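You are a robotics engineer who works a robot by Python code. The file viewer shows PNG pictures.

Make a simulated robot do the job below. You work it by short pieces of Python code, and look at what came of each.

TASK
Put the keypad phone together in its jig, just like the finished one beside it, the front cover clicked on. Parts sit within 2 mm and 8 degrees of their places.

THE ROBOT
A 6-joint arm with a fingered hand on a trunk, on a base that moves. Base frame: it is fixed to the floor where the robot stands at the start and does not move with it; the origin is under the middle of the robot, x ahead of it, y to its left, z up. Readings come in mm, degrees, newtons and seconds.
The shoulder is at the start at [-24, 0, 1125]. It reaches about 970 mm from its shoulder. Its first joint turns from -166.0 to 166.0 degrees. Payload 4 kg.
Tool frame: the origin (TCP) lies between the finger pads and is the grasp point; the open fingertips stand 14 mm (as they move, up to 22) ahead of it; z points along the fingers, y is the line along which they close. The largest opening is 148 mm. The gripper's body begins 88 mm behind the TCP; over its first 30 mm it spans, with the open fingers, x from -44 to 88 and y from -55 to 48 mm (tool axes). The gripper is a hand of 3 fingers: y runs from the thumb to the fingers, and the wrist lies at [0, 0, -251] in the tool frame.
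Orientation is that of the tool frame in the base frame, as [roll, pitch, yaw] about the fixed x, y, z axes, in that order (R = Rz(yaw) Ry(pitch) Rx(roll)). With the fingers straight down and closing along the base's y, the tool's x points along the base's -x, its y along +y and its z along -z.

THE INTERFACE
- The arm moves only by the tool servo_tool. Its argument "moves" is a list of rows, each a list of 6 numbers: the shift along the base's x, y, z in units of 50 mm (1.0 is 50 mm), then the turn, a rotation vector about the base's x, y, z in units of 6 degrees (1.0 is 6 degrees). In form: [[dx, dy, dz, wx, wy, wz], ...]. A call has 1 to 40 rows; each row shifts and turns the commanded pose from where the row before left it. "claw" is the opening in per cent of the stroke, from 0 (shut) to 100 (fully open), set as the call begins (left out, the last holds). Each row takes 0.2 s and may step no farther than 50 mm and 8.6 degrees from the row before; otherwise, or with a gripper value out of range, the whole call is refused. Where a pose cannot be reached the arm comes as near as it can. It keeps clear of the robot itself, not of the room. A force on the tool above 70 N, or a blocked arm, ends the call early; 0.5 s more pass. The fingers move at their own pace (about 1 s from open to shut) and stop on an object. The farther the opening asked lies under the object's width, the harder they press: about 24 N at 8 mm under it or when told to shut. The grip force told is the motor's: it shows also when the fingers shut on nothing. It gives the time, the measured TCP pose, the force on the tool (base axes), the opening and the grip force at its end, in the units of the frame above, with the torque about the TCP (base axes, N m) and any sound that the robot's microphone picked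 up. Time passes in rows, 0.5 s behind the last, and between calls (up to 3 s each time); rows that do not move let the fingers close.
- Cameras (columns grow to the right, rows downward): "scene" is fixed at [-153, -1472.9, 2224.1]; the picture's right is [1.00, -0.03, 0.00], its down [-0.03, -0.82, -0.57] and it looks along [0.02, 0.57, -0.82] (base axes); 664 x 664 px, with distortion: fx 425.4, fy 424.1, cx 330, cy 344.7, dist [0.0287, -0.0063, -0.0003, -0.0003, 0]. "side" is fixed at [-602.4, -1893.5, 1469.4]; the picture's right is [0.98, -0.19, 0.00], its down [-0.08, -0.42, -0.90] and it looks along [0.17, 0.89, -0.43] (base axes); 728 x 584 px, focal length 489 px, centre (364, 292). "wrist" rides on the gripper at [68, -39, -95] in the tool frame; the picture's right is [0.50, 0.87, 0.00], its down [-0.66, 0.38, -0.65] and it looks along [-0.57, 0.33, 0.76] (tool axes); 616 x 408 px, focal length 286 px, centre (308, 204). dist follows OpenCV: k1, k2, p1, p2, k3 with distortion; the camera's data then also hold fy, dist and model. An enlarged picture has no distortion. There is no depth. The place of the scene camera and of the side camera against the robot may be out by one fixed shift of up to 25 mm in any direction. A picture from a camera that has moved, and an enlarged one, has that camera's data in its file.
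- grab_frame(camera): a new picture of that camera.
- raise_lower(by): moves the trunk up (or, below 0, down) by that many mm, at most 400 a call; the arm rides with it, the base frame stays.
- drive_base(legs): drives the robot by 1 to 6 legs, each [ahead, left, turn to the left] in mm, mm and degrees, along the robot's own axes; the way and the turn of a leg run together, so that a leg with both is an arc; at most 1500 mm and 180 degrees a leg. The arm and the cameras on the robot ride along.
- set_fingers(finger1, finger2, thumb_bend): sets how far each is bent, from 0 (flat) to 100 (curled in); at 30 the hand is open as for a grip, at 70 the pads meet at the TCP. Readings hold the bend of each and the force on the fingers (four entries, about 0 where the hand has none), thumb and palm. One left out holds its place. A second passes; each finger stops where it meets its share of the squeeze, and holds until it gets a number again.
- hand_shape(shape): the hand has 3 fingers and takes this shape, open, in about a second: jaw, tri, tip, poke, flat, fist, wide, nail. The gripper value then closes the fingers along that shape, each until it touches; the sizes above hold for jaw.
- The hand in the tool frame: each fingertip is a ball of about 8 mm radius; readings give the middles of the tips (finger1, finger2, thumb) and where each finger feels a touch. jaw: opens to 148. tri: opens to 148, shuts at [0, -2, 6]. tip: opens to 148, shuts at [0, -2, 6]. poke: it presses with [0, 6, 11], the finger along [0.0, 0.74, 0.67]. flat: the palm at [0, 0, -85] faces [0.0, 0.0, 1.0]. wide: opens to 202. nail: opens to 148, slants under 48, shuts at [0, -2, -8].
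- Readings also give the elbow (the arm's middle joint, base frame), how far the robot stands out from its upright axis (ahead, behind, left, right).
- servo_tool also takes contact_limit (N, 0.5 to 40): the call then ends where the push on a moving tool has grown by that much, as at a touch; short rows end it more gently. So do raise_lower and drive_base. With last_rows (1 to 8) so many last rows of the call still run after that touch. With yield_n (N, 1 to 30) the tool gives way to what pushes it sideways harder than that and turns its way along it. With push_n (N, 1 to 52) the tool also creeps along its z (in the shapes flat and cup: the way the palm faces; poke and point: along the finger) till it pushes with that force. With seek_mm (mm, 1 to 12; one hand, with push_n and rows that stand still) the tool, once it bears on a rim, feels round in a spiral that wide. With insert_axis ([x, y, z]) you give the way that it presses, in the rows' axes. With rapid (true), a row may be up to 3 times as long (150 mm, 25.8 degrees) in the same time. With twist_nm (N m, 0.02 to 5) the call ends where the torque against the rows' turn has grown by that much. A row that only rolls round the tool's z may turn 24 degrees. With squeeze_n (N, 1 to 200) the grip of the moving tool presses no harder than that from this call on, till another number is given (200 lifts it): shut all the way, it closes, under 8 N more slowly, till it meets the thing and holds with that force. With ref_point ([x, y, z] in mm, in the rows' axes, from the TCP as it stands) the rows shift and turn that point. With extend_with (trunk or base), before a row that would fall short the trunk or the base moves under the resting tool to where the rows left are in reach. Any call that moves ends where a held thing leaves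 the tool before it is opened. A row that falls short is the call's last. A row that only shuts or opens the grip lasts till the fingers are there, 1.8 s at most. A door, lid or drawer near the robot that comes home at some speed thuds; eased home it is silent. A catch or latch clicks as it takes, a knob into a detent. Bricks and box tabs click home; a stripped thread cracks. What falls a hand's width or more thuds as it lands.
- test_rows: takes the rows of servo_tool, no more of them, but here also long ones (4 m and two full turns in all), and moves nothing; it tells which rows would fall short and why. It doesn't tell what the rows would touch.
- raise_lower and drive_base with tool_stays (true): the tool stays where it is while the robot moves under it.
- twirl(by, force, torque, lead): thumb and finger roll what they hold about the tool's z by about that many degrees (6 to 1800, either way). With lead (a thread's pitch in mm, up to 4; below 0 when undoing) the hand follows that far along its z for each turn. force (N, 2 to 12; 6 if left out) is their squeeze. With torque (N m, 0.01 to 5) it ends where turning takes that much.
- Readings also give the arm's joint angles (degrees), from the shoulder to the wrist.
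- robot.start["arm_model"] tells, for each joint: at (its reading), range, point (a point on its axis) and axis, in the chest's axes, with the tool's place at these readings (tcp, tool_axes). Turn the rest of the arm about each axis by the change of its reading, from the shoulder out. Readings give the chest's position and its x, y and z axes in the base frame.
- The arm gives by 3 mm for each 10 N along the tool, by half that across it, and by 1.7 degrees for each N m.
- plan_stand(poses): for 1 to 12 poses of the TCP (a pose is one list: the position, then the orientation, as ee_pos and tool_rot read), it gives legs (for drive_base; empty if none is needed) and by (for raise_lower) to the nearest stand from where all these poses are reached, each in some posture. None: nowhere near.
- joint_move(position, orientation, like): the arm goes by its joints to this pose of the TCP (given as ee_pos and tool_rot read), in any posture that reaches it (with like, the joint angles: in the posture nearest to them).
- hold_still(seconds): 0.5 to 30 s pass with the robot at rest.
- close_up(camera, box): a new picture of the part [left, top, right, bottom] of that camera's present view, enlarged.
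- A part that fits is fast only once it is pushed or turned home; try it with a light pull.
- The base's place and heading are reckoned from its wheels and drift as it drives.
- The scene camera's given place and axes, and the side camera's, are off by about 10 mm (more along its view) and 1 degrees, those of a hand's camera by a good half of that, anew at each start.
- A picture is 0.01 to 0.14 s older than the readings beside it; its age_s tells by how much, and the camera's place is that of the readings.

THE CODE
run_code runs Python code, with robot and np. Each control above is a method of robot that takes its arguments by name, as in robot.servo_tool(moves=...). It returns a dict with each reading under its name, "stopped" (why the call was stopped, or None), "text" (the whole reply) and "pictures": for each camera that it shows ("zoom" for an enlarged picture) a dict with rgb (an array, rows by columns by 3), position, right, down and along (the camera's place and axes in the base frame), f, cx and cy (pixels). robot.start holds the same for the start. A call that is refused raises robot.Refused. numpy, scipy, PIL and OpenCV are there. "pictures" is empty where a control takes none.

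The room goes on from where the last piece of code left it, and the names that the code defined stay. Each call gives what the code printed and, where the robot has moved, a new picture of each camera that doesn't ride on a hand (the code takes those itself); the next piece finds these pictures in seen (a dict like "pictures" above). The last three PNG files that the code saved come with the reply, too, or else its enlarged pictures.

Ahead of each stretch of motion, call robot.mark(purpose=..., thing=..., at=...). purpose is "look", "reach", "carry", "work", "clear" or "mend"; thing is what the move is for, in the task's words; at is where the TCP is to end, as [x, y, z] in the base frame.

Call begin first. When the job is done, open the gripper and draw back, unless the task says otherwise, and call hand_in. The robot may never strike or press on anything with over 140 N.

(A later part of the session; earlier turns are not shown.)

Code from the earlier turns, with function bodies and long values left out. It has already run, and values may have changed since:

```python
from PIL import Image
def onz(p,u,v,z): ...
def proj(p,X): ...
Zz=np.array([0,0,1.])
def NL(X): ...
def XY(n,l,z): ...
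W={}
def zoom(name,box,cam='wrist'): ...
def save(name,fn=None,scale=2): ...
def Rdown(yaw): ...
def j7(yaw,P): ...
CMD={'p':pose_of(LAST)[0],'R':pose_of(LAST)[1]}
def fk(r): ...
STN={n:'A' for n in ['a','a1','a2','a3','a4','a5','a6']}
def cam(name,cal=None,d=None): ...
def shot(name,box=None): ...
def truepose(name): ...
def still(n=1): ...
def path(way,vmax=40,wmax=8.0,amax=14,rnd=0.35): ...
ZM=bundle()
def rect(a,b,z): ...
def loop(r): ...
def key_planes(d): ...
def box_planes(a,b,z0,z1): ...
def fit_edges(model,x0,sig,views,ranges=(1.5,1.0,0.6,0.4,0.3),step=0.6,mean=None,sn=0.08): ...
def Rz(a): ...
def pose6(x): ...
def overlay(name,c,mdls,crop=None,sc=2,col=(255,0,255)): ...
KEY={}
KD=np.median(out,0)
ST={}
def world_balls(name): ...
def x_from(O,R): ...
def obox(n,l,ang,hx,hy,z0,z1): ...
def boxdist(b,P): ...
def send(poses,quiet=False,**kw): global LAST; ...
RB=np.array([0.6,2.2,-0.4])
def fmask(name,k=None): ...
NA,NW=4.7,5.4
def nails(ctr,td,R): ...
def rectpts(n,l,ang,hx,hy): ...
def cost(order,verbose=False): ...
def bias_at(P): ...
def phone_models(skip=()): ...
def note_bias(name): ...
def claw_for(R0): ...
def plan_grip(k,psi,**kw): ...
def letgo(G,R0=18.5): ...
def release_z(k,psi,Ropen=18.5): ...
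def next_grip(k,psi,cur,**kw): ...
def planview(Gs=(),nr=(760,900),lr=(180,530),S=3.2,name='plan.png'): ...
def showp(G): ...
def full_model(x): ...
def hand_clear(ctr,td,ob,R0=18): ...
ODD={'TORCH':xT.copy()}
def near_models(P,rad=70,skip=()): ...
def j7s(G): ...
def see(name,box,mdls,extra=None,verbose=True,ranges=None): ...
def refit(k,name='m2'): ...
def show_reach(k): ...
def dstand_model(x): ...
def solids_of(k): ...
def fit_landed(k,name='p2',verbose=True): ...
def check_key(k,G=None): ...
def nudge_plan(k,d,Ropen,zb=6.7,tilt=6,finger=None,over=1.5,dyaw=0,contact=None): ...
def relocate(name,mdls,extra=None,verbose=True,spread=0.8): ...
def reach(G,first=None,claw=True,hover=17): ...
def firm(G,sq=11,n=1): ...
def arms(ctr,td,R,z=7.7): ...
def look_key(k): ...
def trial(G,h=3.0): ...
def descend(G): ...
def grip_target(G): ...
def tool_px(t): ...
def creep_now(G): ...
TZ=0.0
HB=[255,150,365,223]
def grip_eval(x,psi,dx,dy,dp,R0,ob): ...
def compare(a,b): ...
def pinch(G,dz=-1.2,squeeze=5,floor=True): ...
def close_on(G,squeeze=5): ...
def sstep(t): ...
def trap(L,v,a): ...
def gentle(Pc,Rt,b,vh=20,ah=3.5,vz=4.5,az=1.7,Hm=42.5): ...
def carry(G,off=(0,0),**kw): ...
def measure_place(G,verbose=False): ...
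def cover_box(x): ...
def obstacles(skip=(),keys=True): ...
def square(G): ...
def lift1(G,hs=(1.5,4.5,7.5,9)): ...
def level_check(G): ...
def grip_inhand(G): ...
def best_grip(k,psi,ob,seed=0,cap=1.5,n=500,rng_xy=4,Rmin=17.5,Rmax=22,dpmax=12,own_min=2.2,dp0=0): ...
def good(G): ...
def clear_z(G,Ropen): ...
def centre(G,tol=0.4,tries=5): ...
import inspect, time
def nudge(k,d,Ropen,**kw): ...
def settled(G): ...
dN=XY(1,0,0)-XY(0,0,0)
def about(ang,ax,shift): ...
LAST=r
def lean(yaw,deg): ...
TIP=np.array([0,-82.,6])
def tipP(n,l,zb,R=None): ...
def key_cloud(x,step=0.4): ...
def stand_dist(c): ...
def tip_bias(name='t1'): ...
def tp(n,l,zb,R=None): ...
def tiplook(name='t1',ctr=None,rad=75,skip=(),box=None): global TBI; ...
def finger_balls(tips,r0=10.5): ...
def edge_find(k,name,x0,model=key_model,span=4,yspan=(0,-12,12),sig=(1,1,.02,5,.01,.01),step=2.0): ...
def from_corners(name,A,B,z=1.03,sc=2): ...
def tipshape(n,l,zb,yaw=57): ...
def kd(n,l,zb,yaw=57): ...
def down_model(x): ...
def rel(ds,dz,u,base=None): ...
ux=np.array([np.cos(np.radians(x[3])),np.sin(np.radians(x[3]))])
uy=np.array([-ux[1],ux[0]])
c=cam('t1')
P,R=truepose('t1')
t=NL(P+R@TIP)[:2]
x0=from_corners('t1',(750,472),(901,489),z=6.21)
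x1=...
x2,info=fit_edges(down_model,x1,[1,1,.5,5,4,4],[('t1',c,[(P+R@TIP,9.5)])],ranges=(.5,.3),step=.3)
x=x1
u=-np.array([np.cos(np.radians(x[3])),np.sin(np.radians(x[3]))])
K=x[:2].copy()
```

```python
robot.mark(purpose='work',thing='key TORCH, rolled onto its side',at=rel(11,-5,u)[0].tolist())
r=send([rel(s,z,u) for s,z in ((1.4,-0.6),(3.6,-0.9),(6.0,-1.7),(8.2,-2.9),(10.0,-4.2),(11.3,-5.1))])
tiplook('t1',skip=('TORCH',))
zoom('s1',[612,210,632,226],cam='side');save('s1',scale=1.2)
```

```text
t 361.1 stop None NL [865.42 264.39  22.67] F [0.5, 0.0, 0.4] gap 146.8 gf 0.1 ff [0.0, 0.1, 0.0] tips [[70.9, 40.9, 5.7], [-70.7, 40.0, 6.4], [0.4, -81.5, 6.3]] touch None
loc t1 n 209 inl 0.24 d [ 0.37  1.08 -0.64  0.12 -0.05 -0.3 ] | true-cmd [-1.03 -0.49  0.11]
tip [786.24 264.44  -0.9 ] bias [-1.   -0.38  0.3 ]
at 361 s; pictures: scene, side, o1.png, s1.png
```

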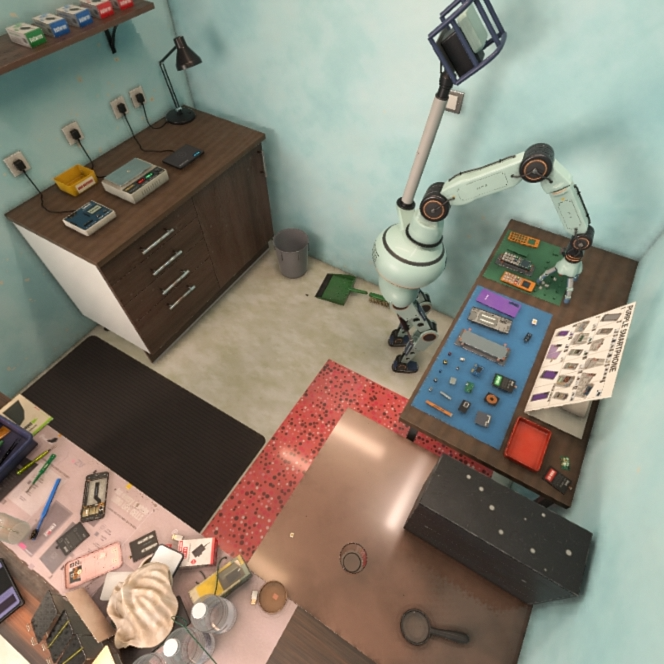

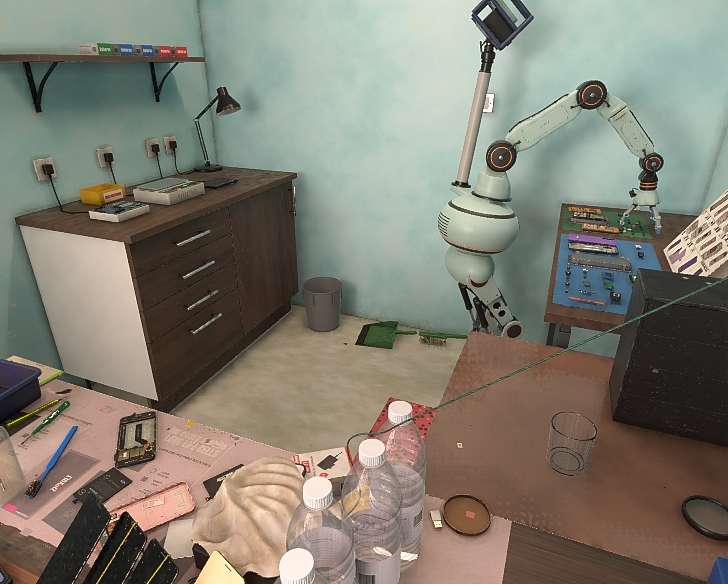

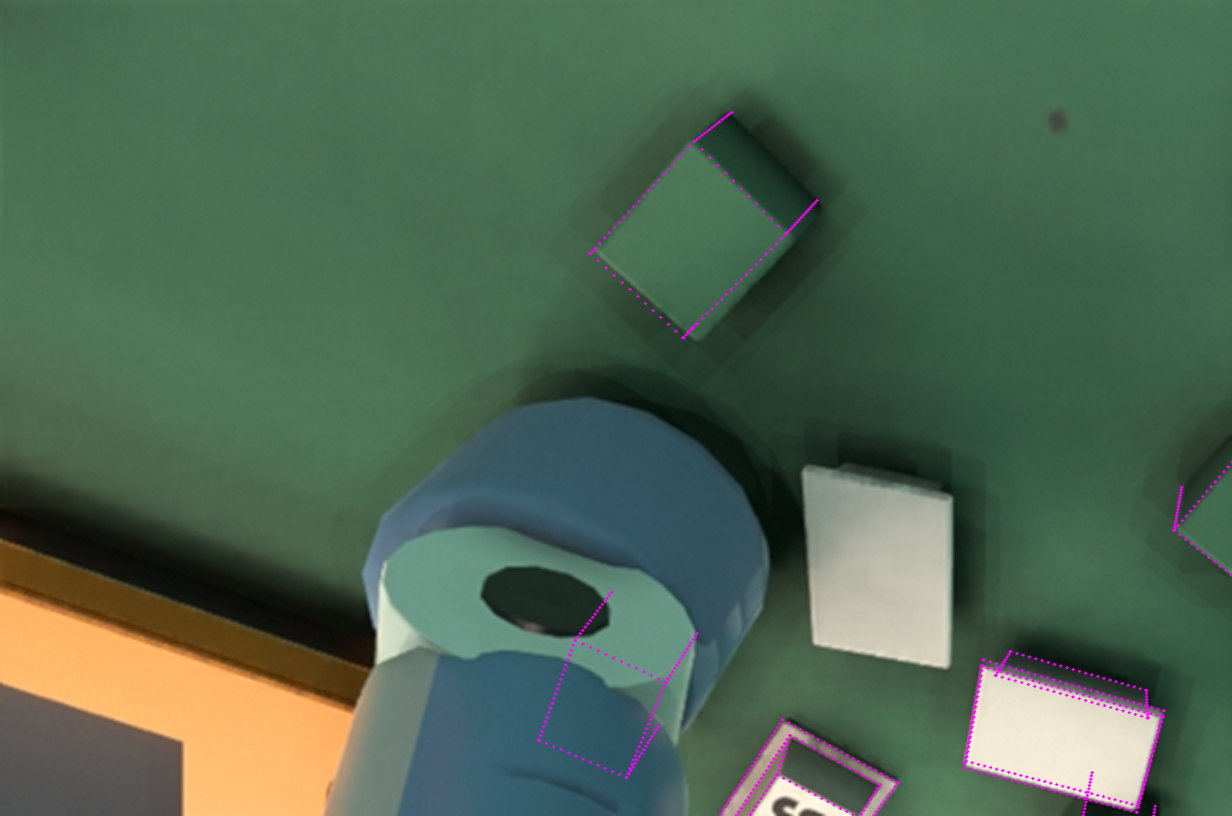

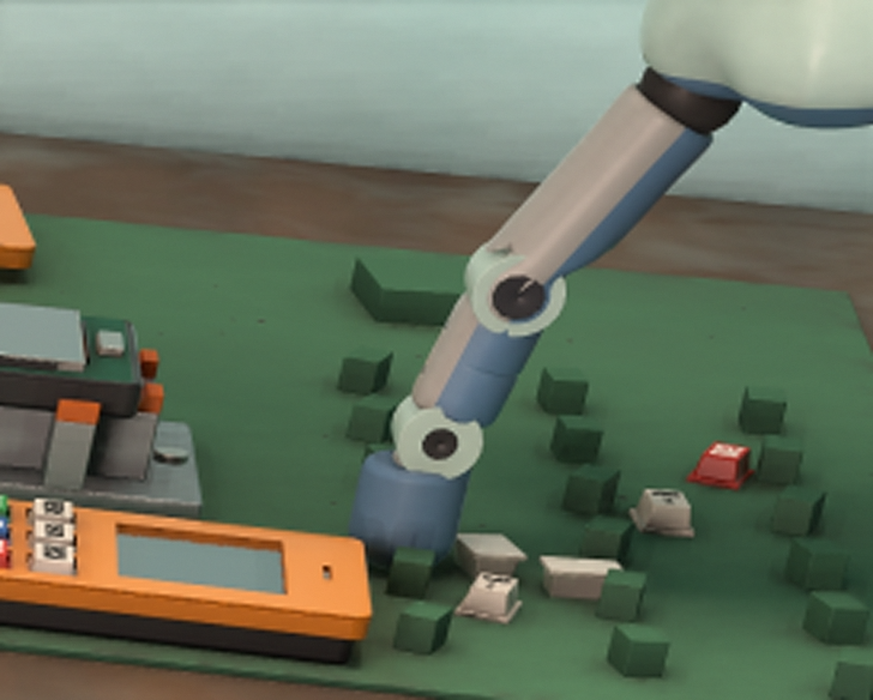

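```python
c=cam('t1');P,R=truepose('t1')
x0=from_corners('t1',(803,466),(953,493),z=6.21)
x,info=fit_edges(down_model,np.r_[x0[:2],ZM+6.21,x0[3],0,180],[1,1,.02,5,.01,.01],[('t1',c,[(P+R@TIP,9.5)])],ranges=(1,.7,.5,.3),step=.3);print(x,info['inl'])
ODD['TORCH']=x;KEY['TORCH']=np.r_[x[:2],ZM,x[3],0,0]
for k in ('TORCH','5'):
    keep=KEY[k].copy();KEY[k]=keep+[0,0,4.6,0,0,0]
    for psi in (0,180): g=plan_grip(k,psi,rng_xy=6,Rmin=18.5,Rmax=25,dpmax=8,n=400)
    KEY[k]=keep
# 2D model, many cases at once
POLY=[np.array([(-5.29,0),(5.29,0),(5.29,1.03),(-5.29,1.03)])-[0,2.8],np.array([(-4.15,1.03),(4.15,1.03),(3.64,6.21),(-3.64,6.21)])-[0,2.8]]
def sim2(x,z,th,vx,vz,w,mu,H=8.0,ball=None,T=0.35,dt=2e-5,k2=9.0,tau=0.002,rb=8.3,side=-1,mub=None):
    """block fills side*x>0, z<H. th: 0 upright, pi face-down; positive = top toward +x"""
    s=[np.array(np.broadcast_arrays(x,z,th,vx,vz,w,mu,H,k2)[i],float).copy() for i in range(9)];x,z,th,vx,vz,w,mu,H,k2=s;V=np.vstack(POLY);kk=1/tau**2;bb=2/tau*0.5
    mub=mu if mub is None else mub
    for it in range(int(T/dt)):
        c,sn=np.cos(th),np.sin(th);fx=np.zeros_like(x);fz=fx-9810;tq=fx.copy()
        def hit(rx,rz,nx,nz,d,ux=0,uz=0,m=mu):
            nonlocal fx,fz,tq
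            px=vx+w*rz-ux;pz=vz-w*rx-uz;vn=px*nx+pz*nz;vt=px*nz-pz*nx;me=1/(1+(rx*nz-rz*nx)**2/k2)
            N=np.where(d>0,np.maximum(me*(kk*d-2*bb*vn),0),0);mt=1/(1+(rx*nx+rz*nz)**2/k2);F=np.clip(-vt*mt*0.3/dt,-m*N,m*N)
            gx=N*nx+F*nz;gz=N*nz-F*nx;fx=fx+gx;fz=fz+gz;tq=tq+rz*gx-rx*gz
        for a,b in V[[0,1,2,3,6,7]]:
            rx=a*c+b*sn;rz=-a*sn+b*c;X=x+rx;Z=z+rz
            hit(rx,rz,0,1,-Z);d1=H-Z;d2=side*X;top=d1<d2
            hit(rx,rz,np.where(top,0,-side),np.where(top,1,0),np.minimum(d1,d2))
            if ball is not None:
                bx,bz,bu,bw=ball(it*dt);dx=X-bx;dz=Z-bz;D=np.hypot(dx,dz);hit(rx,rz,dx/D,dz/D,rb-D,bu,bw,mub)
        def poly_pt(px,pz,r,u=0,v=0,m=mu):
            lx=(px-x)*c-(pz-z)*sn;lz=(px-x)*sn+(pz-z)*c
            for Pq in POLY:
                E=np.roll(Pq,-1,0)-Pq;L=np.linalg.norm(E,axis=1);Nn=np.c_[E[:,1],-E[:,0]]/L[:,None]
                D=(lx[...,None]-Pq[:,0])*Nn[:,0]+(lz[...,None]-Pq[:,1])*Nn[:,1];j=D.argmax(-1);d=D.max(-1);n=Nn[j]
                t=((lx-Pq[j,0])*E[j,0]+(lz-Pq[j,1])*E[j,1])/L[j]**2;nx=-(n[...,0]*c+n[...,1]*sn);nz=-(-n[...,0]*sn+n[...,1]*c)
                hit(px-x+nx*r,pz-z+nz*r,nx,nz,np.where((t>0)&(t<1),r-d,-1),u,v,m)
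        poly_pt(0*x,H,0)
        if ball is not None: bx,bz,bu,bw=ball(it*dt);poly_pt(bx+0*x,bz+0*x,rb,bu,bw,mub)
        vx+=fx*dt;vz+=fz*dt;w+=tq/k2*dt;x+=vx*dt;z+=vz*dt;th+=w*dt
    return x,z,np.degrees(th)
t0=time.time()
MU,Hh,X0=np.meshgrid([0.2,0.3,0.42],[0.02,2,5,10,20],[0.2,0.6,1,1.5,2,2.5,3,3.4,4,4.6],indexing='ij')
xf,zf,tf=sim2(X0,8+3.41+Hh,np.pi,0,0,0,MU,T=0.3,dt=5e-5)
print(time.time()-t0)
for i in range(3):
    print('mu',MU[i,0,0])
    for j in range(5): print('  drop',Hh[i,j,0],(tf[i,j]-180).round(0).astype(int),xf[i,j].round(0))
```

```text
[802.33 269.34 857.53  13.81   0.   180.  ] 0.94
grip TORCH 0 [-2.5 -3.8  2.3 18.5] own/pre/fin [ 3.  -0.3  0. ] 5 J7 172
grip TORCH 180 [-0.7  0.2 -0.  18.6] own/pre/fin [ 5.6 -1.  -0.7] 5 J7 -6
grip 5 0 [-2.7 -3.5  4.1 18.5] own/pre/fin [2.8 0.1 0.3] st(1, 4) J7 85
grip 5 180 [-0.7  3.   0.  21.8] own/pre/fin [ 6.4 -1.  -0.7] TORCH J7 -90
7.55234956741333
mu 0.2
  drop 0.02 [72 72 72 72 72 72 72 72  0  0] [5. 5. 5. 5. 5. 5. 5. 5. 7. 6.]
  drop 2.0 [72 72 72 72 72 72 72 72  0  0] [5. 5. 5. 6. 6. 5. 5. 5. 7. 6.]
  drop 5.0 [72 72 72 72 72 72 72 72  0  0] [5. 6. 6. 6. 4. 4. 5. 5. 8. 6.]
  drop 10.0 [ 72  72  72 180 180 180 180  72   0   0] [ 6.  6.  6. 13. 14. 13. 12.  6.  9.  6.]
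  drop 20.0 [ 72  72 180 180 180 180 180 180   0   0] [ 6.  8. 17. 10. 13. 19. 15. 13. 11.  6.]
mu 0.3
  drop 0.02 [72 72 72 72 72 72 72 72  0  0] [5. 5. 5. 5. 5. 5. 5. 6. 5. 5.]
  drop 2.0 [72 72 72 72 72 72 72 72  0  0] [5. 5. 5. 5. 5. 5. 5. 5. 5. 5.]
  drop 5.0 [72 72 72 72 72 72 72 72  0  0] [5. 5. 5. 6. 6. 5. 5. 5. 5. 5.]
  drop 10.0 [ 72  72  72  72 180 180  72  72  72   0] [ 5.  5.  6.  6. 13. 13.  4.  5. 10.  5.]
  drop 20.0 [ 72  73 180 180 180 180 180 180  72   0] [ 6.  4. 15. 16. 17. 15. 14. 13. 11.  5.]
mu 0.42
  drop 0.02 [81 78 75 72 72 72 72 72 16 16] [4. 4. 4. 4. 5. 5. 6. 7. 5. 5.]
  drop 2.0 [81 78 75 72 72 72 72 72 16 16] [4. 4. 4. 5. 5. 5. 6. 6. 5. 5.]
  drop 5.0 [81 77 73 72 72 72 72 72 72 16] [4. 4. 4. 5. 6. 6. 6. 6. 9. 5.]
  drop 10.0 [81 76 72 72 72 72 72 72 72 16] [4. 4. 5. 5. 5. 5. 5. 5. 9. 5.]
  drop 20.0 [ 75  73 180 180 180 180 180 180  72  15] [ 4.  4. 14. 15. 15. 15. 14. 14.  9.  5.]
at 361 s; pictures: none, as the robot has not moved
```

```python
def down_grips(k,zn=4.5,skip=(),n=500,seed=0):
    x=ODD[k];ob=obstacles(skip=(k,)+tuple(skip));rng=np.random.default_rng(seed);out=[]
    own=obox(x[0],x[1],x[3],5.3,7.5,5.2,6.2);rad=np.tile(np.r_[np.linspace(6.8,8,8),8,8],3);zz=np.array([0,0,zn])
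    near={n_:b for n_,b in ob.items() if np.hypot(*(b[0]-x[:2]))<55+b[2].max()}
    for m in range(6):
        td0=x[3]+60*m;fl=[a for a in (td0,td0+120,td0-120) if abs(((a-x[3])+90)%180-90)<1][0]
        def ev(p):
            td=td0+p[2];ctr=x[:2]+p[:2]-2.3*np.array([np.cos(np.radians(fl)),np.sin(np.radians(fl))])
            A0,A1,N0,N1=arms(ctr,td,p[3])+zz,arms(ctr,td,12)+zz,nails(ctr,td,p[3])+zz,nails(ctr,td,12)+zz
            o=boxdist(own,N0*[1,1,0]+[0,0,5.7]).min()
            cl={n_:min((boxdist(b,A0)-rad).min(),(boxdist(b,A1)-rad).min(),boxdist(b,N0).min()-.3,boxdist(b,N1).min()-.3) for n_,b in near.items()};w=min(cl,key=cl.get)
            return min(cl[w],1.5)+3*min(o-2.2,0)-0.12*np.hypot(p[0],p[1])-0.05*abs(p[2]),o,cl[w],w,ctr,td
        lo=np.array([-6,-6,-12,16.5]);hi=np.array([6,6,12,24]);p=np.array([0,0,0,18.]);s=ev(p)
        for i in range(n):
            q=(lo+(hi-lo)*rng.random(4)) if i<n//3 else np.clip(p+rng.normal(size=4)*[1,1,3,.8]*(1.05-i/n),lo,hi);t=ev(q)
            if t[0]>s[0]: p,s=q,t
        print(k,'td',round(s[5]%360),'thumb flat' if m%3==0 else 'finger flat',p.round(1),'own',round(s[1],1),'clear',round(s[2],1),s[3],'J7',round(j7(s[5]+237,XY(*x[:3]))))
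        out.append(dict(k=k,ctr=s[4],td=s[5],R0=p[3],clear=s[2]))
    return out
DT=down_grips('TORCH',n=350);D5=down_grips('5',n=350);D5b=down_grips('5',skip=('TORCH',),n=350)
```

```text
TORCH td 22 thumb flat [-2.  -2.5  7.8 17.9] own 2.2 clear -0.0 9 J7 166
TORCH td 74 finger flat [-0.  -0.  -0.1 16.8] own 4.1 clear -0.8 5 J7 114
TORCH td 142 finger flat [-2.7 -2.8  7.8 19.6] own 3.2 clear 0.1 st(0, 4) J7 46
TORCH td 194 thumb flat [ 0.   0.   0.  16.7] own 4.0 clear -0.8 5 J7 -6
TORCH td 262 finger flat [-2.9 -2.5  8.6 20.6] own 3.9 clear 0.1 9 J7 -75
TORCH td 302 finger flat [ -4.2  -4.3 -11.7  22.9] own 4.9 clear 1.3 5 J7 -114
5 td 100 thumb flat [-0.6  5.3  3.2 17.7] own 2.2 clear 0.5 9 J7 86
5 td 157 finger flat [-2.7 -1.2 -0.  22. ] own 6.4 clear -0.8 TORCH J7 30
5 td 222 finger flat [ 2.8  1.4  4.6 18.3] own 2.8 clear -0.3 st(1, 4) J7 -35
5 td 277 thumb flat [-2.5 -0.2 -0.  24. ] own 9.2 clear -0.8 st(1, 4) J7 -90
5 td 341 finger flat [-0.1  4.9  3.6 18.1] own 2.5 clear 0.4 st(1, 3) J7 -154
5 td 37 finger flat [-2.5  0.3 -0.  23.7] own 9.2 clear -0.8 TORCH J7 150
5 td 99 thumb flat [-1.2  5.7  2.3 18.1] own 2.3 clear 0.5 st(1, 3) J7 87
5 td 155 finger flat [-6.  -0.5 -2.4 22. ] own 4.1 clear 1.5 st(1, 4) J7 32
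5 td 219 finger flat [-1.4  5.8  2.1 18.3] own 2.3 clear 0.5 9 J7 -33
5 td 275 thumb flat [-6.  -0.8 -2.6 21.7] own 3.6 clear 1.5 st(1, 4) J7 -88
5 td 341 finger flat [-0.1  4.9  3.6 18.1] own 2.5 clear 0.4 st(1, 3) J7 -154
5 td 35 finger flat [-6.  -0.6 -2.4 21.9] own 3.9 clear 1.5 st(1, 4) J7 152
at 361 s; pictures: none, as the robot has not moved
```

```python
def grippable(x,skip=('TORCH','5'),n=220):
    keep=KEY['TORCH'].copy();KEY['TORCH']=np.array(x,float);ob=obstacles(skip=skip);ob={k:b for k,b in ob.items() if np.hypot(*(b[0]-x[:2]))<62+b[2].max()};out=[]
    for psi in (0,180):
        p,ev=best_grip('TORCH',psi,ob,n=n,rng_xy=7,Rmax=25,dpmax=8);out.append(round(min(ev[1],ev[2],ev[0]-1),1))
    KEY['TORCH']=keep;return out
t0=time.time()
for st,sg in (((0,0),-1),((0,0),1),((2,0),1),((0,3),1),((0,3),-1),((0,1),-1)):
    s=ST[st];ux=np.array([np.cos(np.radians(s[2])),np.sin(np.radians(s[2]))]);print(st,sg,np.round(s,1),end=': ')
    for d,dy in ((11,0),(15,0),(19,0),(15,15),(15,-15)):
        print(grippable(np.r_[s[:2]+sg*ux*(3.3+d),ZM,s[2]+dy,0,0]),end=' ')
    print()
print(time.time()-t0)
```

```text
(0, 0) -1 [786.7 408.6 -23.8]: [np.float64(-2.8), np.float64(1.3)] [np.float64(-2.2), np.float64(1.5)] [np.float64(-1.7), np.float64(4.0)] [np.float64(1.5), np.float64(1.2)] [np.float64(1.3), np.float64(1.5)] 
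(0, 0) 1 [786.7 408.6 -23.8]: [np.float64(1.6), np.float64(-3.9)] [np.float64(1.6), np.float64(-4.6)] [np.float64(2.4), np.float64(-6.4)] [np.float64(0.5), np.float64(-0.5)] [np.float64(1.3), np.float64(-2.1)] 
(2, 0) 1 [866.4 408.6  -1. ]: [np.float64(-1.1), np.float64(-3.1)] [np.float64(0.2), np.float64(-2.6)] [np.float64(0.7), np.float64(-2.2)] [np.float64(1.2), np.float64(1.3)] [np.float64(1.2), np.float64(0.9)] 
(0, 3) 1 [786.3 288.6 -25.6]: [np.float64(1.3), np.float64(-3.9)] [np.float64(1.2), np.float64(-4.4)] [np.float64(2.2), np.float64(-6.4)] [np.float64(-0.2), np.float64(-0.2)] [np.float64(1.4), np.float64(-2.6)] 
(0, 3) -1 [786.3 288.6 -25.6]: [np.float64(-3.0), np.float64(-8.0)] [np.float64(-2.9), np.float64(-8.0)] [np.float64(-2.9), np.float64(-8.0)] [np.float64(0.5), np.float64(-8.0)] [np.float64(-2.0), np.float64(-1.3)] 
(0, 1) -1 [786.6 368.6 -21.5]: [np.float64(-2.8), np.float64(1.2)] [np.float64(-2.6), np.float64(1.2)] [np.float64(-3.5), np.float64(1.7)] [np.float64(0.4), np.float64(-1.0)] [np.float64(1.3), np.float64(1.5)] 
25.906193017959595
at 361 s; pictures: none, as the robot has not moved
```

```python
D=dict(DT[2]);print(D);D['zn']=4.8
def down_target(D): return XY(*D['ctr'],ZM+D['zn']+TZ),Rdown(D['td']+237)
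print(TZ)
Pg,Rg=down_target(D);robot.mark(purpose='mend',thing='key TORCH, to be picked up and turned over',at=Pg.tolist())
p0=CMD['p'].copy();b=bias_at(Pg);print(b)
r=send([(p0+Zz*5-dN*1,CMD['R']),(p0+Zz*14-dN*3,CMD['R'])],quiet=True)
poses=path([(np.r_[(p0-dN*15)[:2],ZM+47],CMD['R']),(np.r_[(Pg-b)[:2],ZM+42],Rg),(Pg-b+Zz*14,Rg)],vmax=25,amax=12)
print(len(poses),[round(p[2]-ZM) for p,_ in poses])
r=send(poses,claw=claw_for(D['R0']))
def down_look(D):
    k=D['k'];Pg=XY(*KEY[k][:3])
    mdl=near_models(Pg,rad=85)+[down_model(x) for k_,x in ODD.items() if k_!=k]
    see('m1',[160,45,460,244],mdl);note_bias('m1')
    c=cam('m1');uv=proj(dict(c,f=286.2,cx=308,cy=204),Pg+Zz*6)[0]
    shot('m2',[uv[0]-52,uv[1]-34.5,uv[0]+52,uv[1]+34.5]);STN['m2']='m1'
    x,info=fit_edges(down_model,ODD[k],[1,1,.02,5,.01,.01],[('m2',cam('m2'),world_balls('m2'))],ranges=(1.2,.8,.5,.3),step=.3);print(k,'moved',(x-ODD[k]).round(2),info['inl'],info['n'])
    Image.fromarray(np.hstack([overlay('m1',c,mdl+[down_model(x)],sc=1.3),overlay('m2',cam('m2'),[down_model(x)],crop=530)])).save('o1.png');return x
x=down_look(D)
```

```text
{'k': 'TORCH', 'ctr': array([797.44, 265.95]), 'td': np.float64(141.59072832510645), 'R0': np.float64(19.585292471599317), 'clear': np.float64(0.13627168386853522)}
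0.0
[-1.63 -0.12  0.14]
9 [41, 47, 46, 45, 44, 43, 41, 25, 19]
t 364.2 stop None NL [795.82 266.18  18.47] F [0.0, 0.3, 0.2] gap 27.3 gf 3.2 ff [0.0, 0.0, 0.1] tips [[17.3, 10.1, -8.9], [-16.7, 10.0, -7.8], [-0.1, -23.1, -8.7]] touch None
loc m1 n 261 inl 0.34 d [ 1.16  0.95  0.05  0.22 -0.42  0.06] | true-cmd [-1.56  0.08 -0.45]
TORCH moved [-0.27 -0.03 -0.01  0.59 -0.    0.  ] 1.0 228
at 364 s; pictures: scene, side, o1.png
```

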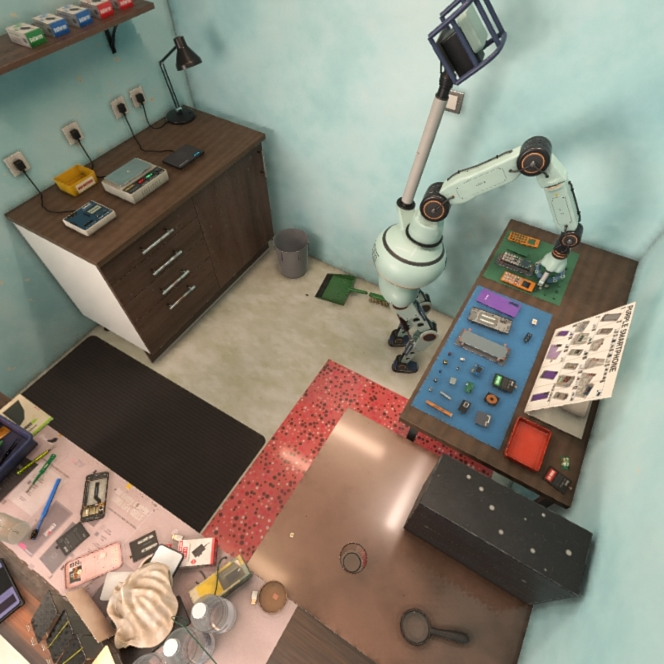

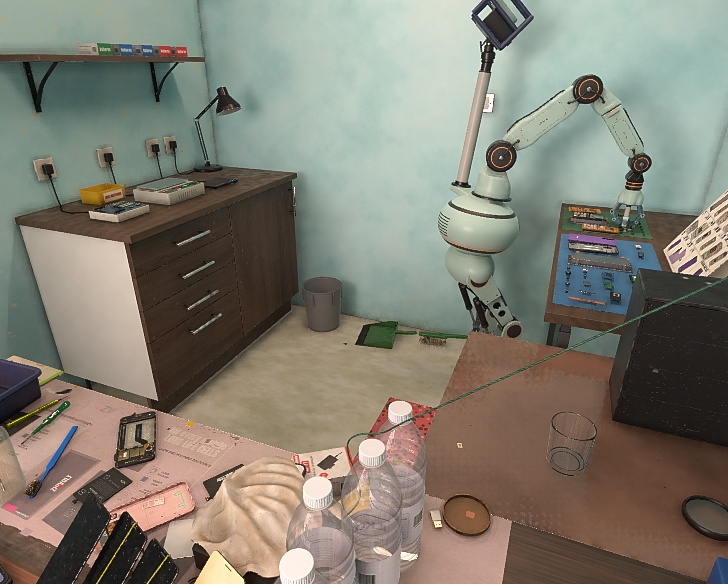

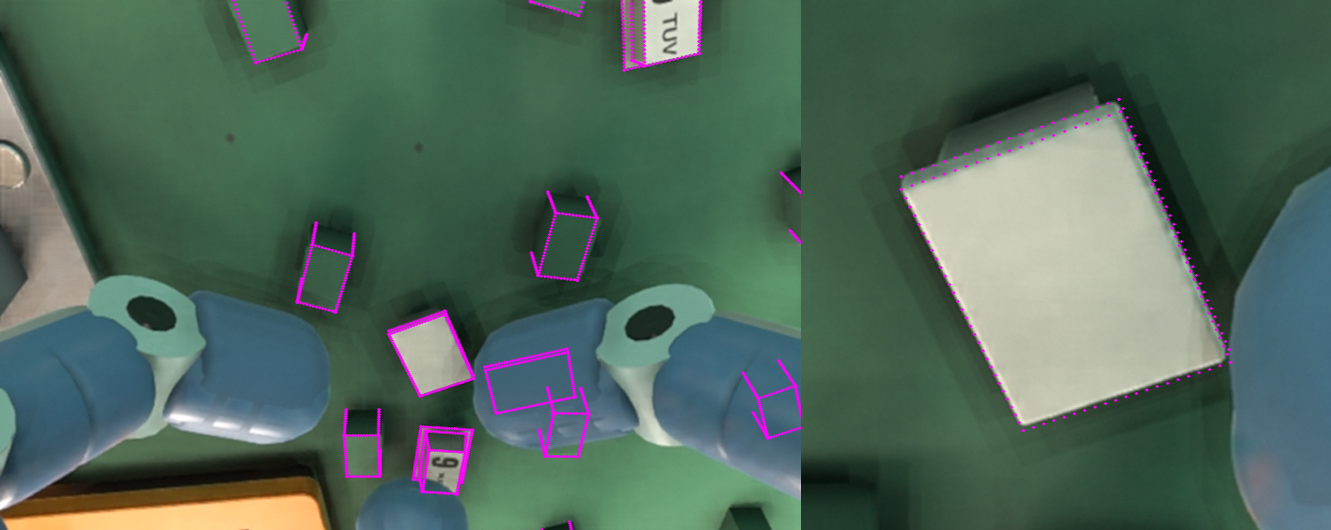

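```python
dxy=x[:2]-ODD['TORCH'][:2];D['ctr']=D['ctr']+dxy;ODD['TORCH']=x;KEY['TORCH']=np.r_[x[:2],ZM,x[3],0,0]
Pg,Rg=down_target(D);Pt,Rt=truepose('m1');b=0.75*(Pt-CMD['p'])+0.25*bias_at(Pg);Pc=Pg-b;print(b)
r=send([(Pc+Zz*h,Rg) for h in (9,4.5,1.5,0.3,0)])
x=down_look(D);Pt,Rt=truepose('m1');print('true',NL(Pt)-[0,0,ZM],'want',NL(Pg)-[0,0,ZM],'fk z',fk(LAST)[0][2]+RB[2]-ZM)
```

```text
[-1.57  0.06 -0.37]
t 365.4 stop None NL [796.76 266.19   6.57] F [0.2, 1.3, 5.9] gap 24.0 gf 0.0 ff [0.1, 0.0, 5.3] tips [[17.3, 10.1, -8.9], [-16.7, 10.0, -7.8], [0.9, -19.2, -8.9]] touch [None, None, [5.1, -20.0, -2.0]]
loc m1 n 218 inl 0.32 d [-0.37  1.94  0.31  0.27 -0.18  0.03] | true-cmd [-0.25  0.2   1.22]
TORCH moved [ 0.03 -0.01 -0.01 -0.08  0.    0.  ] 1.0 191
true [798.19 266.77   6.39] want [797.16 265.92   4.8 ] fk z 6.1331332778036085
at 365 s; pictures: scene, side, o1.png
```

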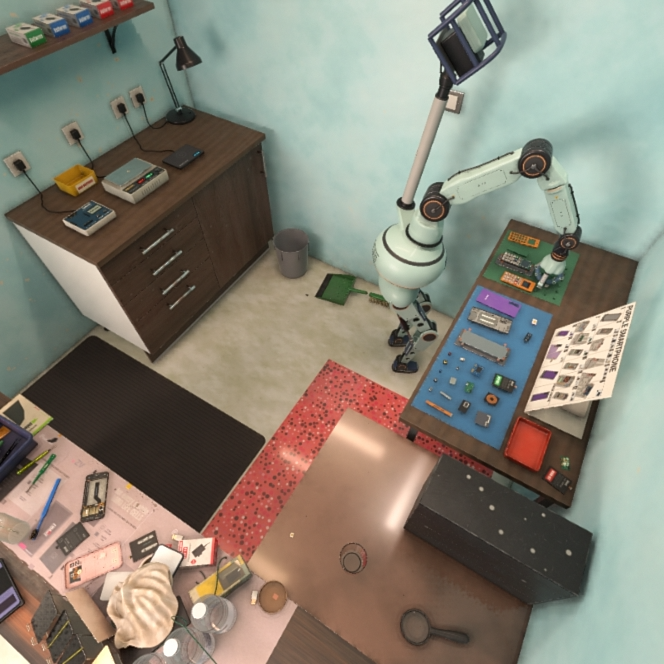

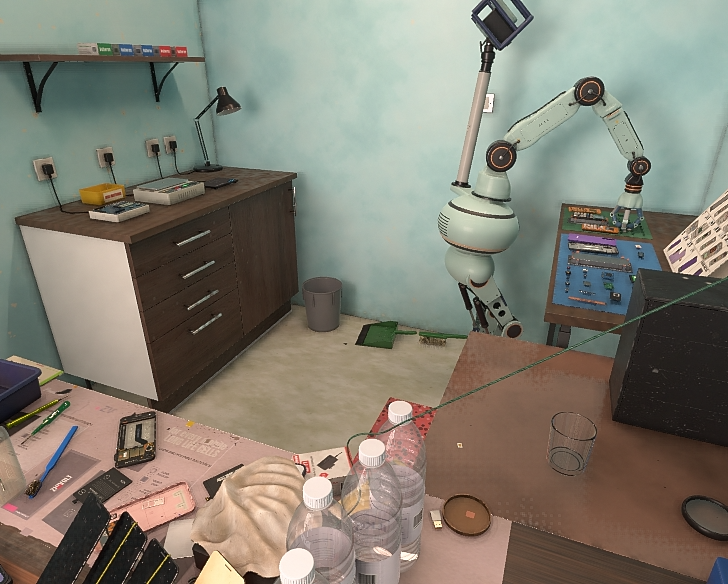

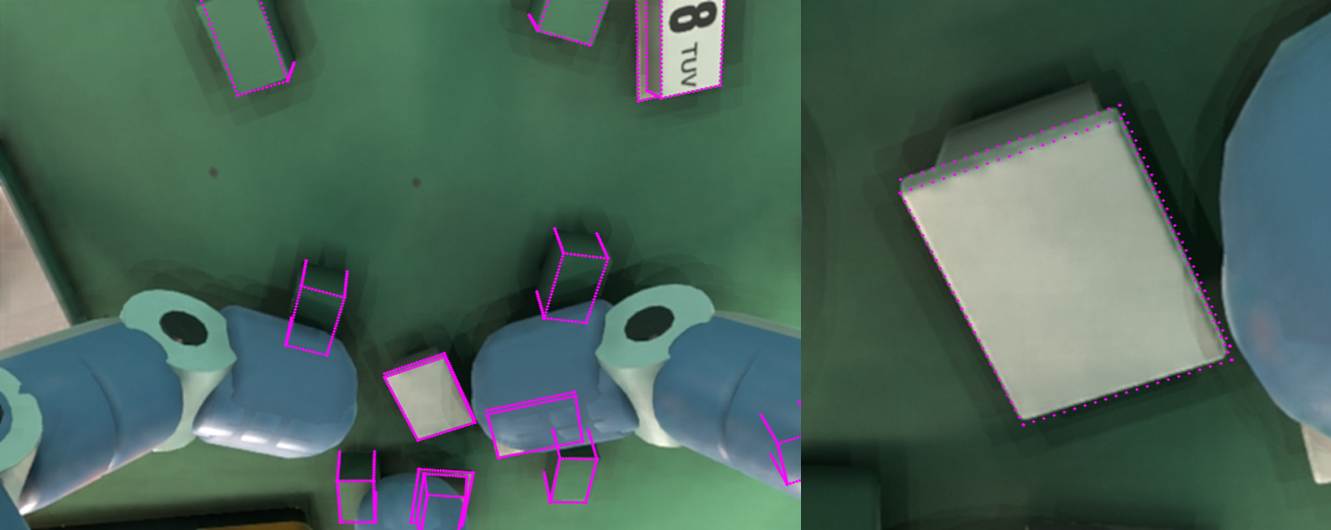

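```python
print(NA,NW)
def plates(ctr,td,R):
    a=np.radians(td+np.array([0,120,-120]));u=np.c_[np.cos(a),np.sin(a)];v=np.c_[-u[:,1],u[:,0]];s=np.linspace(0,12,9);w=np.linspace(-5.6,5.6,9)
    P=ctr+u[:,None,None,:]*(R-4.9+s)[None,:,None,None]+v[:,None,None,:]*w[None,None,:,None]
    return np.concatenate([P,np.broadcast_to((0.2*s)[None,:,None,None],(3,9,9,1))],-1).reshape(-1,3)
def sdist(b,P):
    c,a,h,z0,z1=b;d=P[:,:2]-c;l=np.abs(np.c_[d@[np.cos(a),np.sin(a)],d@[-np.sin(a),np.cos(a)]])-h;q=np.c_[l,P[:,2]-z1]
    return np.linalg.norm(np.maximum(q,0),axis=1)+np.minimum(q.max(1),0)
def down_eval(k,ctr,td,R0,zn,ob):
    x=ODD[k];zz=np.array([0,0,zn]);rad=np.tile(np.r_[np.linspace(6.8,8,8),8,8],3)
    PL=np.vstack([plates(ctr,td,R) for R in (R0,(R0+12)/2,12)])+zz;A0,A1=arms(ctr,td,R0)+zz,arms(ctr,td,12)+zz
    o=sdist(obox(x[0],x[1],x[3],5.3,7.5,0,30),plates(ctr,td,R0)).min()
    return o,{n_:round(float(min(sdist(b,PL).min(),(boxdist(b,A0)-rad).min(),(boxdist(b,A1)-rad).min())),2) for n_,b in ob.items()}
def down_opt(k,td0,zn=4.5,dpr=(-14,14),skip=(),n=700,seed=0,soft=('9','5','TORCH'),rxy=6):
    x=ODD[k];ob={n_:b for n_,b in obstacles(skip=(k,)+tuple(skip)).items() if np.hypot(*(b[0]-x[:2]))<52+b[2].max()};rng=np.random.default_rng(seed)
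    fl=[a for a in (td0,td0+120,td0-120) if abs(((a-x[3])+90)%180-90)<1][0]
    def ev(p):
        td=td0+p[2];ctr=x[:2]+p[:2]-2.3*np.array([np.cos(np.radians(fl)),np.sin(np.radians(fl))]);o,cl=down_eval(k,ctr,td,p[3],zn,ob)
        m=min(v+(0.7 if n_ in soft else 0) for n_,v in cl.items())
        return min(m,1.5)+2*min(o-1.6,0)-0.08*np.hypot(p[0],p[1])-0.03*abs(p[2]),o,cl,ctr,td
    lo=np.array([-rxy,-rxy,dpr[0],15.5]);hi=np.array([rxy,rxy,dpr[1],25]);p=np.array([0,0,0,18.]);s=ev(p)
    for i in range(n):
        q=(lo+(hi-lo)*rng.random(4)) if i<n//3 else np.clip(p+rng.normal(size=4)*[1,1,3,.8]*(1.05-i/n),lo,hi);t=ev(q)
        if t[0]>s[0]: p,s=q,t
    print(k,'td',round(s[4]%360,1),p.round(1),'own',round(s[1],1),{a:b for a,b in s[2].items() if b<2},'ctr',s[3].round(1),'J7',round(j7(s[4]+237,XY(*x[:3]))))
    return dict(k=k,ctr=s[3],td=s[4],R0=p[3],zn=zn)
xT=ODD['TORCH'];ob=obstacles(skip=('TORCH',))
print({a:b for a,b in down_eval('TORCH',NL(Pt)[:2],D['td'],19.4,6.4,ob)[1].items() if b<2})
D1=down_opt('TORCH',xT[3]+120,dpr=(-20,20));D2=down_opt('TORCH',xT[3]+180);D3=down_opt('TORCH',xT[3]+300,dpr=(-20,20))
```

```text
4.7 5.4
{'st(0, 3)': -0.46, 'st(0, 4)': 0.81, '9': 1.04, '5': 1.21}
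TORCH td 148.1 [ 0.1 -2.3 13.7 16.3] own 1.6 {'st(0, 3)': 0.48, 'st(1, 3)': 0.48, '9': -0.22, '5': 1.13} ctr [799.9 266.4] J7 40
TORCH td 194.4 [-0.  -0.  -0.  15.6] own 2.7 {'st(1, 4)': -0.55, '5': -1.4} ctr [804.3 269.9] J7 -6
TORCH td 303.8 [ -6.   -3.3 -10.6  23.3] own 5.1 {'st(1, 4)': 1.75, '9': 0.02, '5': 0.03} ctr [798.3 266.6] J7 -116
at 365 s; pictures: none, as the robot has not moved
```

```python
best=[]
ob={n_:b for n_,b in ob.items() if np.hypot(*(b[0]-xT[:2]))<52+b[2].max()}
for td in np.arange(141,153,2.):
    for n in np.arange(796.5,801.6,0.8):
        for l in np.arange(264,268.6,0.8):
            o,cl=down_eval('TORCH',np.array([n,l]),td,19.5,4.6,ob);m=min(v+(0.7 if n_ in('9','5') else 0) for n_,v in cl.items())
            if o>1.5: best.append((round(m,2),td,round(n,1),round(l,1),round(o,1),{a:b for a,b in cl.items() if b<1.5}))
best.sort(key=lambda a:-a[0])
for b_ in best[:5]: print(b_)
```

```text
(0.22, np.float64(145.0), np.float64(797.3), np.float64(266.4), np.float64(2.7), {'st(0, 3)': 0.39, 'st(0, 4)': 0.86, 'st(1, 3)': 0.51, '9': -0.48})
(0.22, np.float64(147.0), np.float64(796.5), np.float64(266.4), np.float64(1.6), {'st(0, 4)': 0.52, 'st(1, 3)': 0.34, '9': -0.48})
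(0.22, np.float64(147.0), np.float64(797.3), np.float64(266.4), np.float64(2.4), {'st(0, 3)': 1.17, 'st(0, 4)': 1.31, 'st(1, 3)': 0.3, '9': -0.48})
(0.2, np.float64(147.0), np.float64(796.5), np.float64(267.2), np.float64(1.9), {'st(0, 3)': 0.92, 'st(0, 4)': 0.47, 'st(1, 3)': 0.2, '9': -0.48})
(0.11, np.float64(147.0), np.float64(797.3), np.float64(267.2), np.float64(2.6), {'st(0, 3)': 0.52, 'st(0, 4)': 1.26, 'st(1, 3)': 0.11, '9': -0.48})
at 365 s; pictures: none, as the robot has not moved
```

```python
D.update(ctr=np.array([797.3,266.2]),td=146.7,zn=4.6);Pg,Rg=down_target(D)
b=np.array([-1.0,0.15,0.0]);Pc=Pg-b;p0=CMD['p'].copy();print(NL(Pc)-NL(p0))
r=send([(p0+Zz*2.6,CMD['R']),(Pc+Zz*3.6,Rg),(Pc+Zz*1.5,Rg),(Pc+Zz*0.3,Rg),(Pc,Rg)])
x=down_look(D);Pt,Rt=truepose('m1');print('true',NL(Pt)-[0,0,ZM],'want',NL(Pg)-[0,0,ZM],'fk z',fk(LAST)[0][2]+RB[2]-ZM)
```

```text
[-0.29 -0.11 -0.57]
t 366.5 stop None NL [796.96 266.08   5.77] F [-0.2, 0.2, 0.7] gap 23.9 gf 0.0 ff [0.0, 0.9, 0.0] tips [[17.3, 10.1, -8.9], [-16.7, 10.0, -7.8], [-0.3, -21.2, -9.2]] touch [None, [-16.3, 11.0, -1.1], None]
loc m1 n 228 inl 0.32 d [ 0.09  1.03  0.68  0.09 -0.22  0.04] | true-cmd [-0.18 -0.03  1.22]
TORCH moved [-0.06 -0.12 -0.01  0.05 -0.    0.  ] 1.0 181
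true [798.08 266.5    5.82] want [797.3 266.2   4.6] fk z 5.502867272940762
at 367 s; pictures: scene, side, o1.png
```

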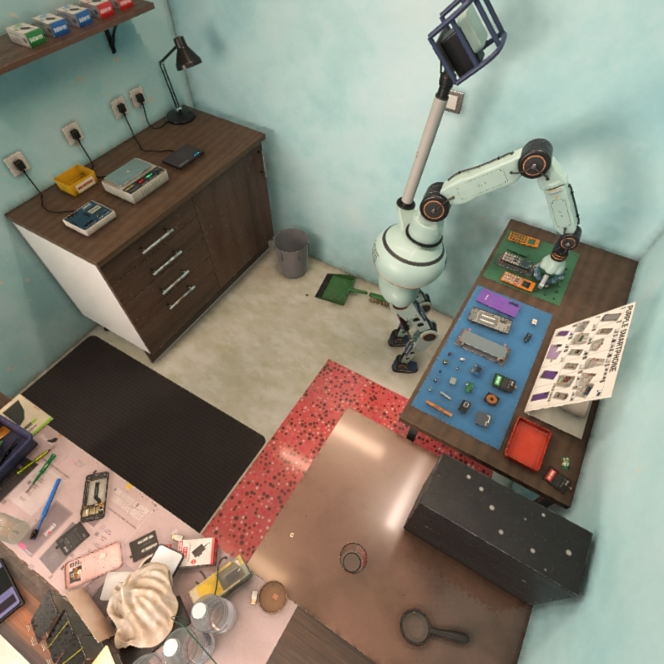

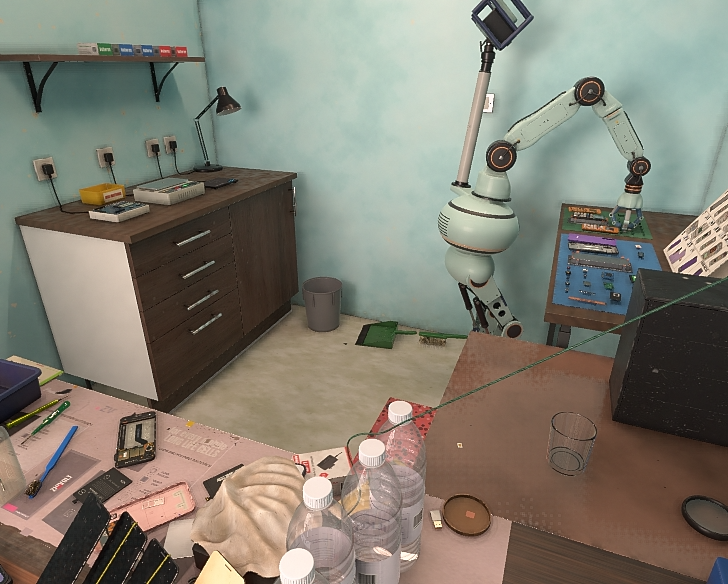

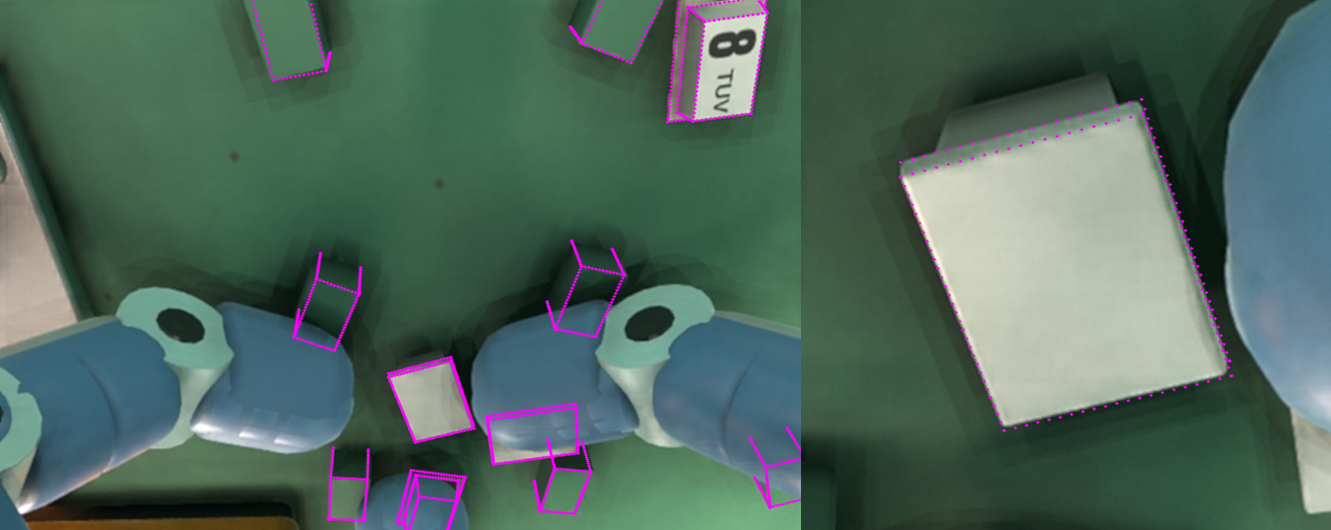

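```python
r=send([(CMD['p']-Zz*1.3,CMD['R'])])
r=send(still(3),claw=0,squeeze_n=3)
def down_inhand(name,guess,sig=(2,2,.02,10,.5,.5),ranges=(1.5,1,.6,.4,.3)):
    P,R=truepose(name);best=None
    for dy in (0,8,-8):
      for d in [(0,0),(1.5,0),(-1.5,0),(0,1.5),(0,-1.5)]:
        x0=x_from(P+R@(guess[0]+np.r_[d,0]),R@guess[1])+[0,0,0,dy,0,0]
        x,info=fit_edges(down_model,x0,sig,[(name,cam(name),[(P+R@t,8.5) for t in W[name]['tips']])],ranges=ranges,step=.3)
        s=info['inl']*info['n']
        if best is None or s>best[0]: best=(s,x,info)
    s,x,info=best;O,Ro=pose6(x);ih=(R.T@(O-P),R.T@Ro);print('in hand',ih[0].round(2),'key yaw',round(x[3],1),'tilt',x[4:].round(1),info['inl'],info['n'])
    Image.fromarray(overlay(name,cam(name),[down_model(x)],sc=1.5)).save('o2.png');return ih,x
mdl=near_models(Pg,rad=85,skip=('9',))+[down_model(ODD['5'])]
see('m1',[160,45,460,244],mdl);P,R=truepose('m1');print('true',NL(P)-[0,0,ZM])
shot('m3',HB);STN['m3']='m1';save('m3',scale=1.5)
```

```text
t 367.2 stop None NL [796.28 265.64   5.77] F [-1.3, 0.5, 2.2] gap 23.9 gf 0.0 ff [0.0, 2.6, 0.0] tips [[17.3, 10.1, -8.9], [-16.1, 8.5, -8.5], [-0.3, -21.2, -9.2]] touch [None, [-16.1, 11.8, -2.0], None]
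t 368.5 stop None NL [796.49 266.97   4.27] F [0.0, 0.01, 1.91] gap 8.8 gf 2.8 ff [3.3, 4.4, 3.1] tips [[11.5, 7.7, -8.4], [-9.4, 5.8, -8.5], [-0.1, -12.6, -8.1]] touch [[8.2, 0.6, -2.5], [-6.2, 3.4, -2.3], [4.5, -6.6, -0.3]]
loc m1 n 211 inl 0.33 d [ 1.64  0.14  0.79 -0.03 -0.15  0.07] | true-cmd [-0.72  0.01  1.11]
true [797.61 266.24   4.41]
at 369 s; pictures: scene, side, m3.png
```

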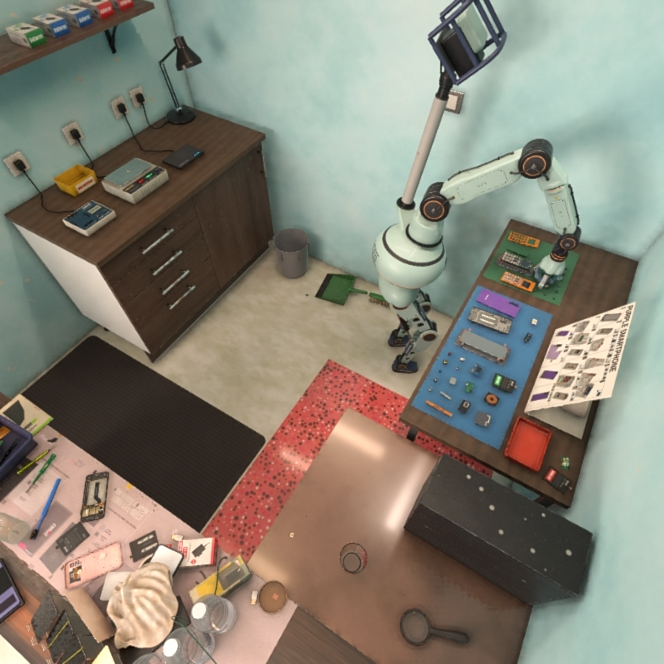

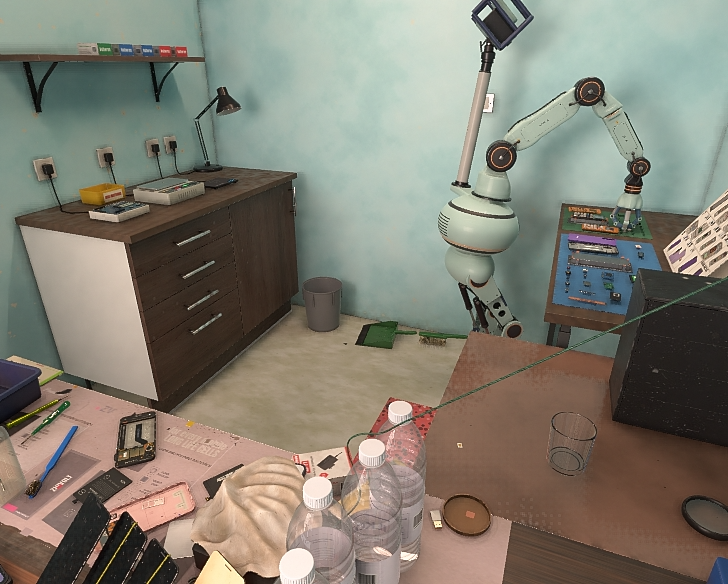

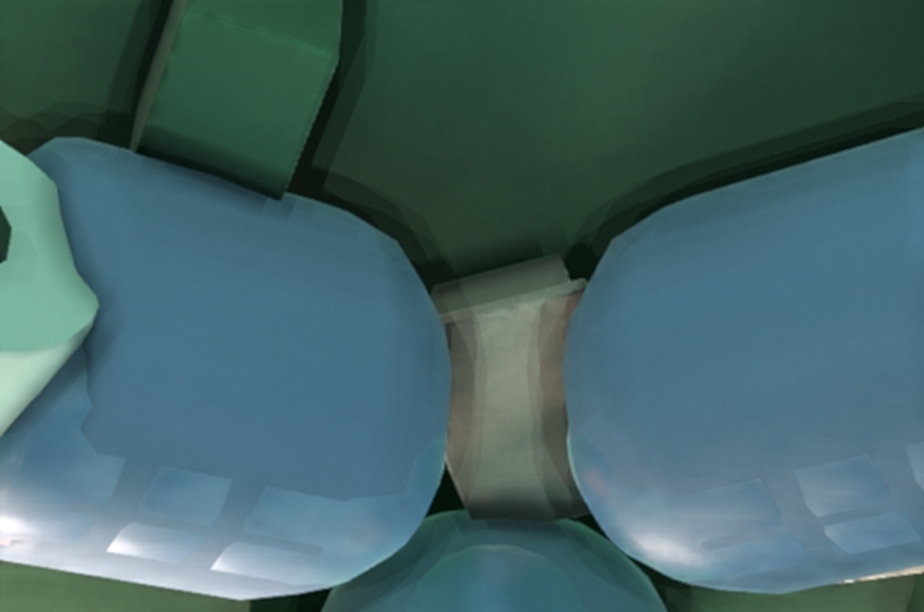

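```python
def dfull(x):
    O,R=pose6(x);return O,R,np.array(loop(rect(KD[0],KD[1],0))+loop(rect(KD[0],KD[1],KD[2]))+loop(rect(KD[5],KD[6],KD[7]))),[box_planes(KD[0],KD[1],0,KD[2]),key_planes(KD)]
def down_fit(name,x0,sig=(2,2,.02,10,.5,.5),search=True):
    P,R=truepose(name);best=None;c=cam(name);m=fmask(name);bl=[(P+R@t,8.0) for t in W[name]['tips']]
    for dy in ((0,7,-7) if search else (0,)):
      for d in ([(0,0),(1.2,0),(-1.2,0),(0,1.2),(0,-1.2)] if search else [(0,0)]):
        x,info=fit_edges(dfull,np.array(x0)+np.r_[d,0,dy,0,0],sig,[(name,c,bl)],ranges=(1,.6,.4,.3),step=.3)
        s=info['inl']
        if best is None or s>best[0]: best=(s,x,info)
    s,x,info=best;O,Ro=pose6(x);ih=(R.T@(O-P),R.T@Ro);print('in hand',ih[0].round(2),'key',x.round(1),info['inl'],info['n'])
    Image.fromarray(overlay(name,c,[dfull(x)],sc=1.5)).save('o2.png');return ih,x
x0=from_corners('m3',(442,324),(584,289),z=6.21,sc=1.5)
c=cam('m3');cr=NL(onz(c,584/1.5,289/1.5,ZM+6.21))[:2];ya=x0[3];ctr=cr-Rz(ya)[:2,:2]@[5.29,7.52];print(ctr,ya)
IHd,x=down_fit('m3',np.r_[ctr,ZM+6.21,ya,0,180])
```

```text
[799.4  268.01] 13.635187224277363
in hand [ 3.24  1.61 -1.79] key [800.7 268.1 857.5  -1.5   0.  180.4] 0.71 178
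at 369 s; pictures: o2.png
```

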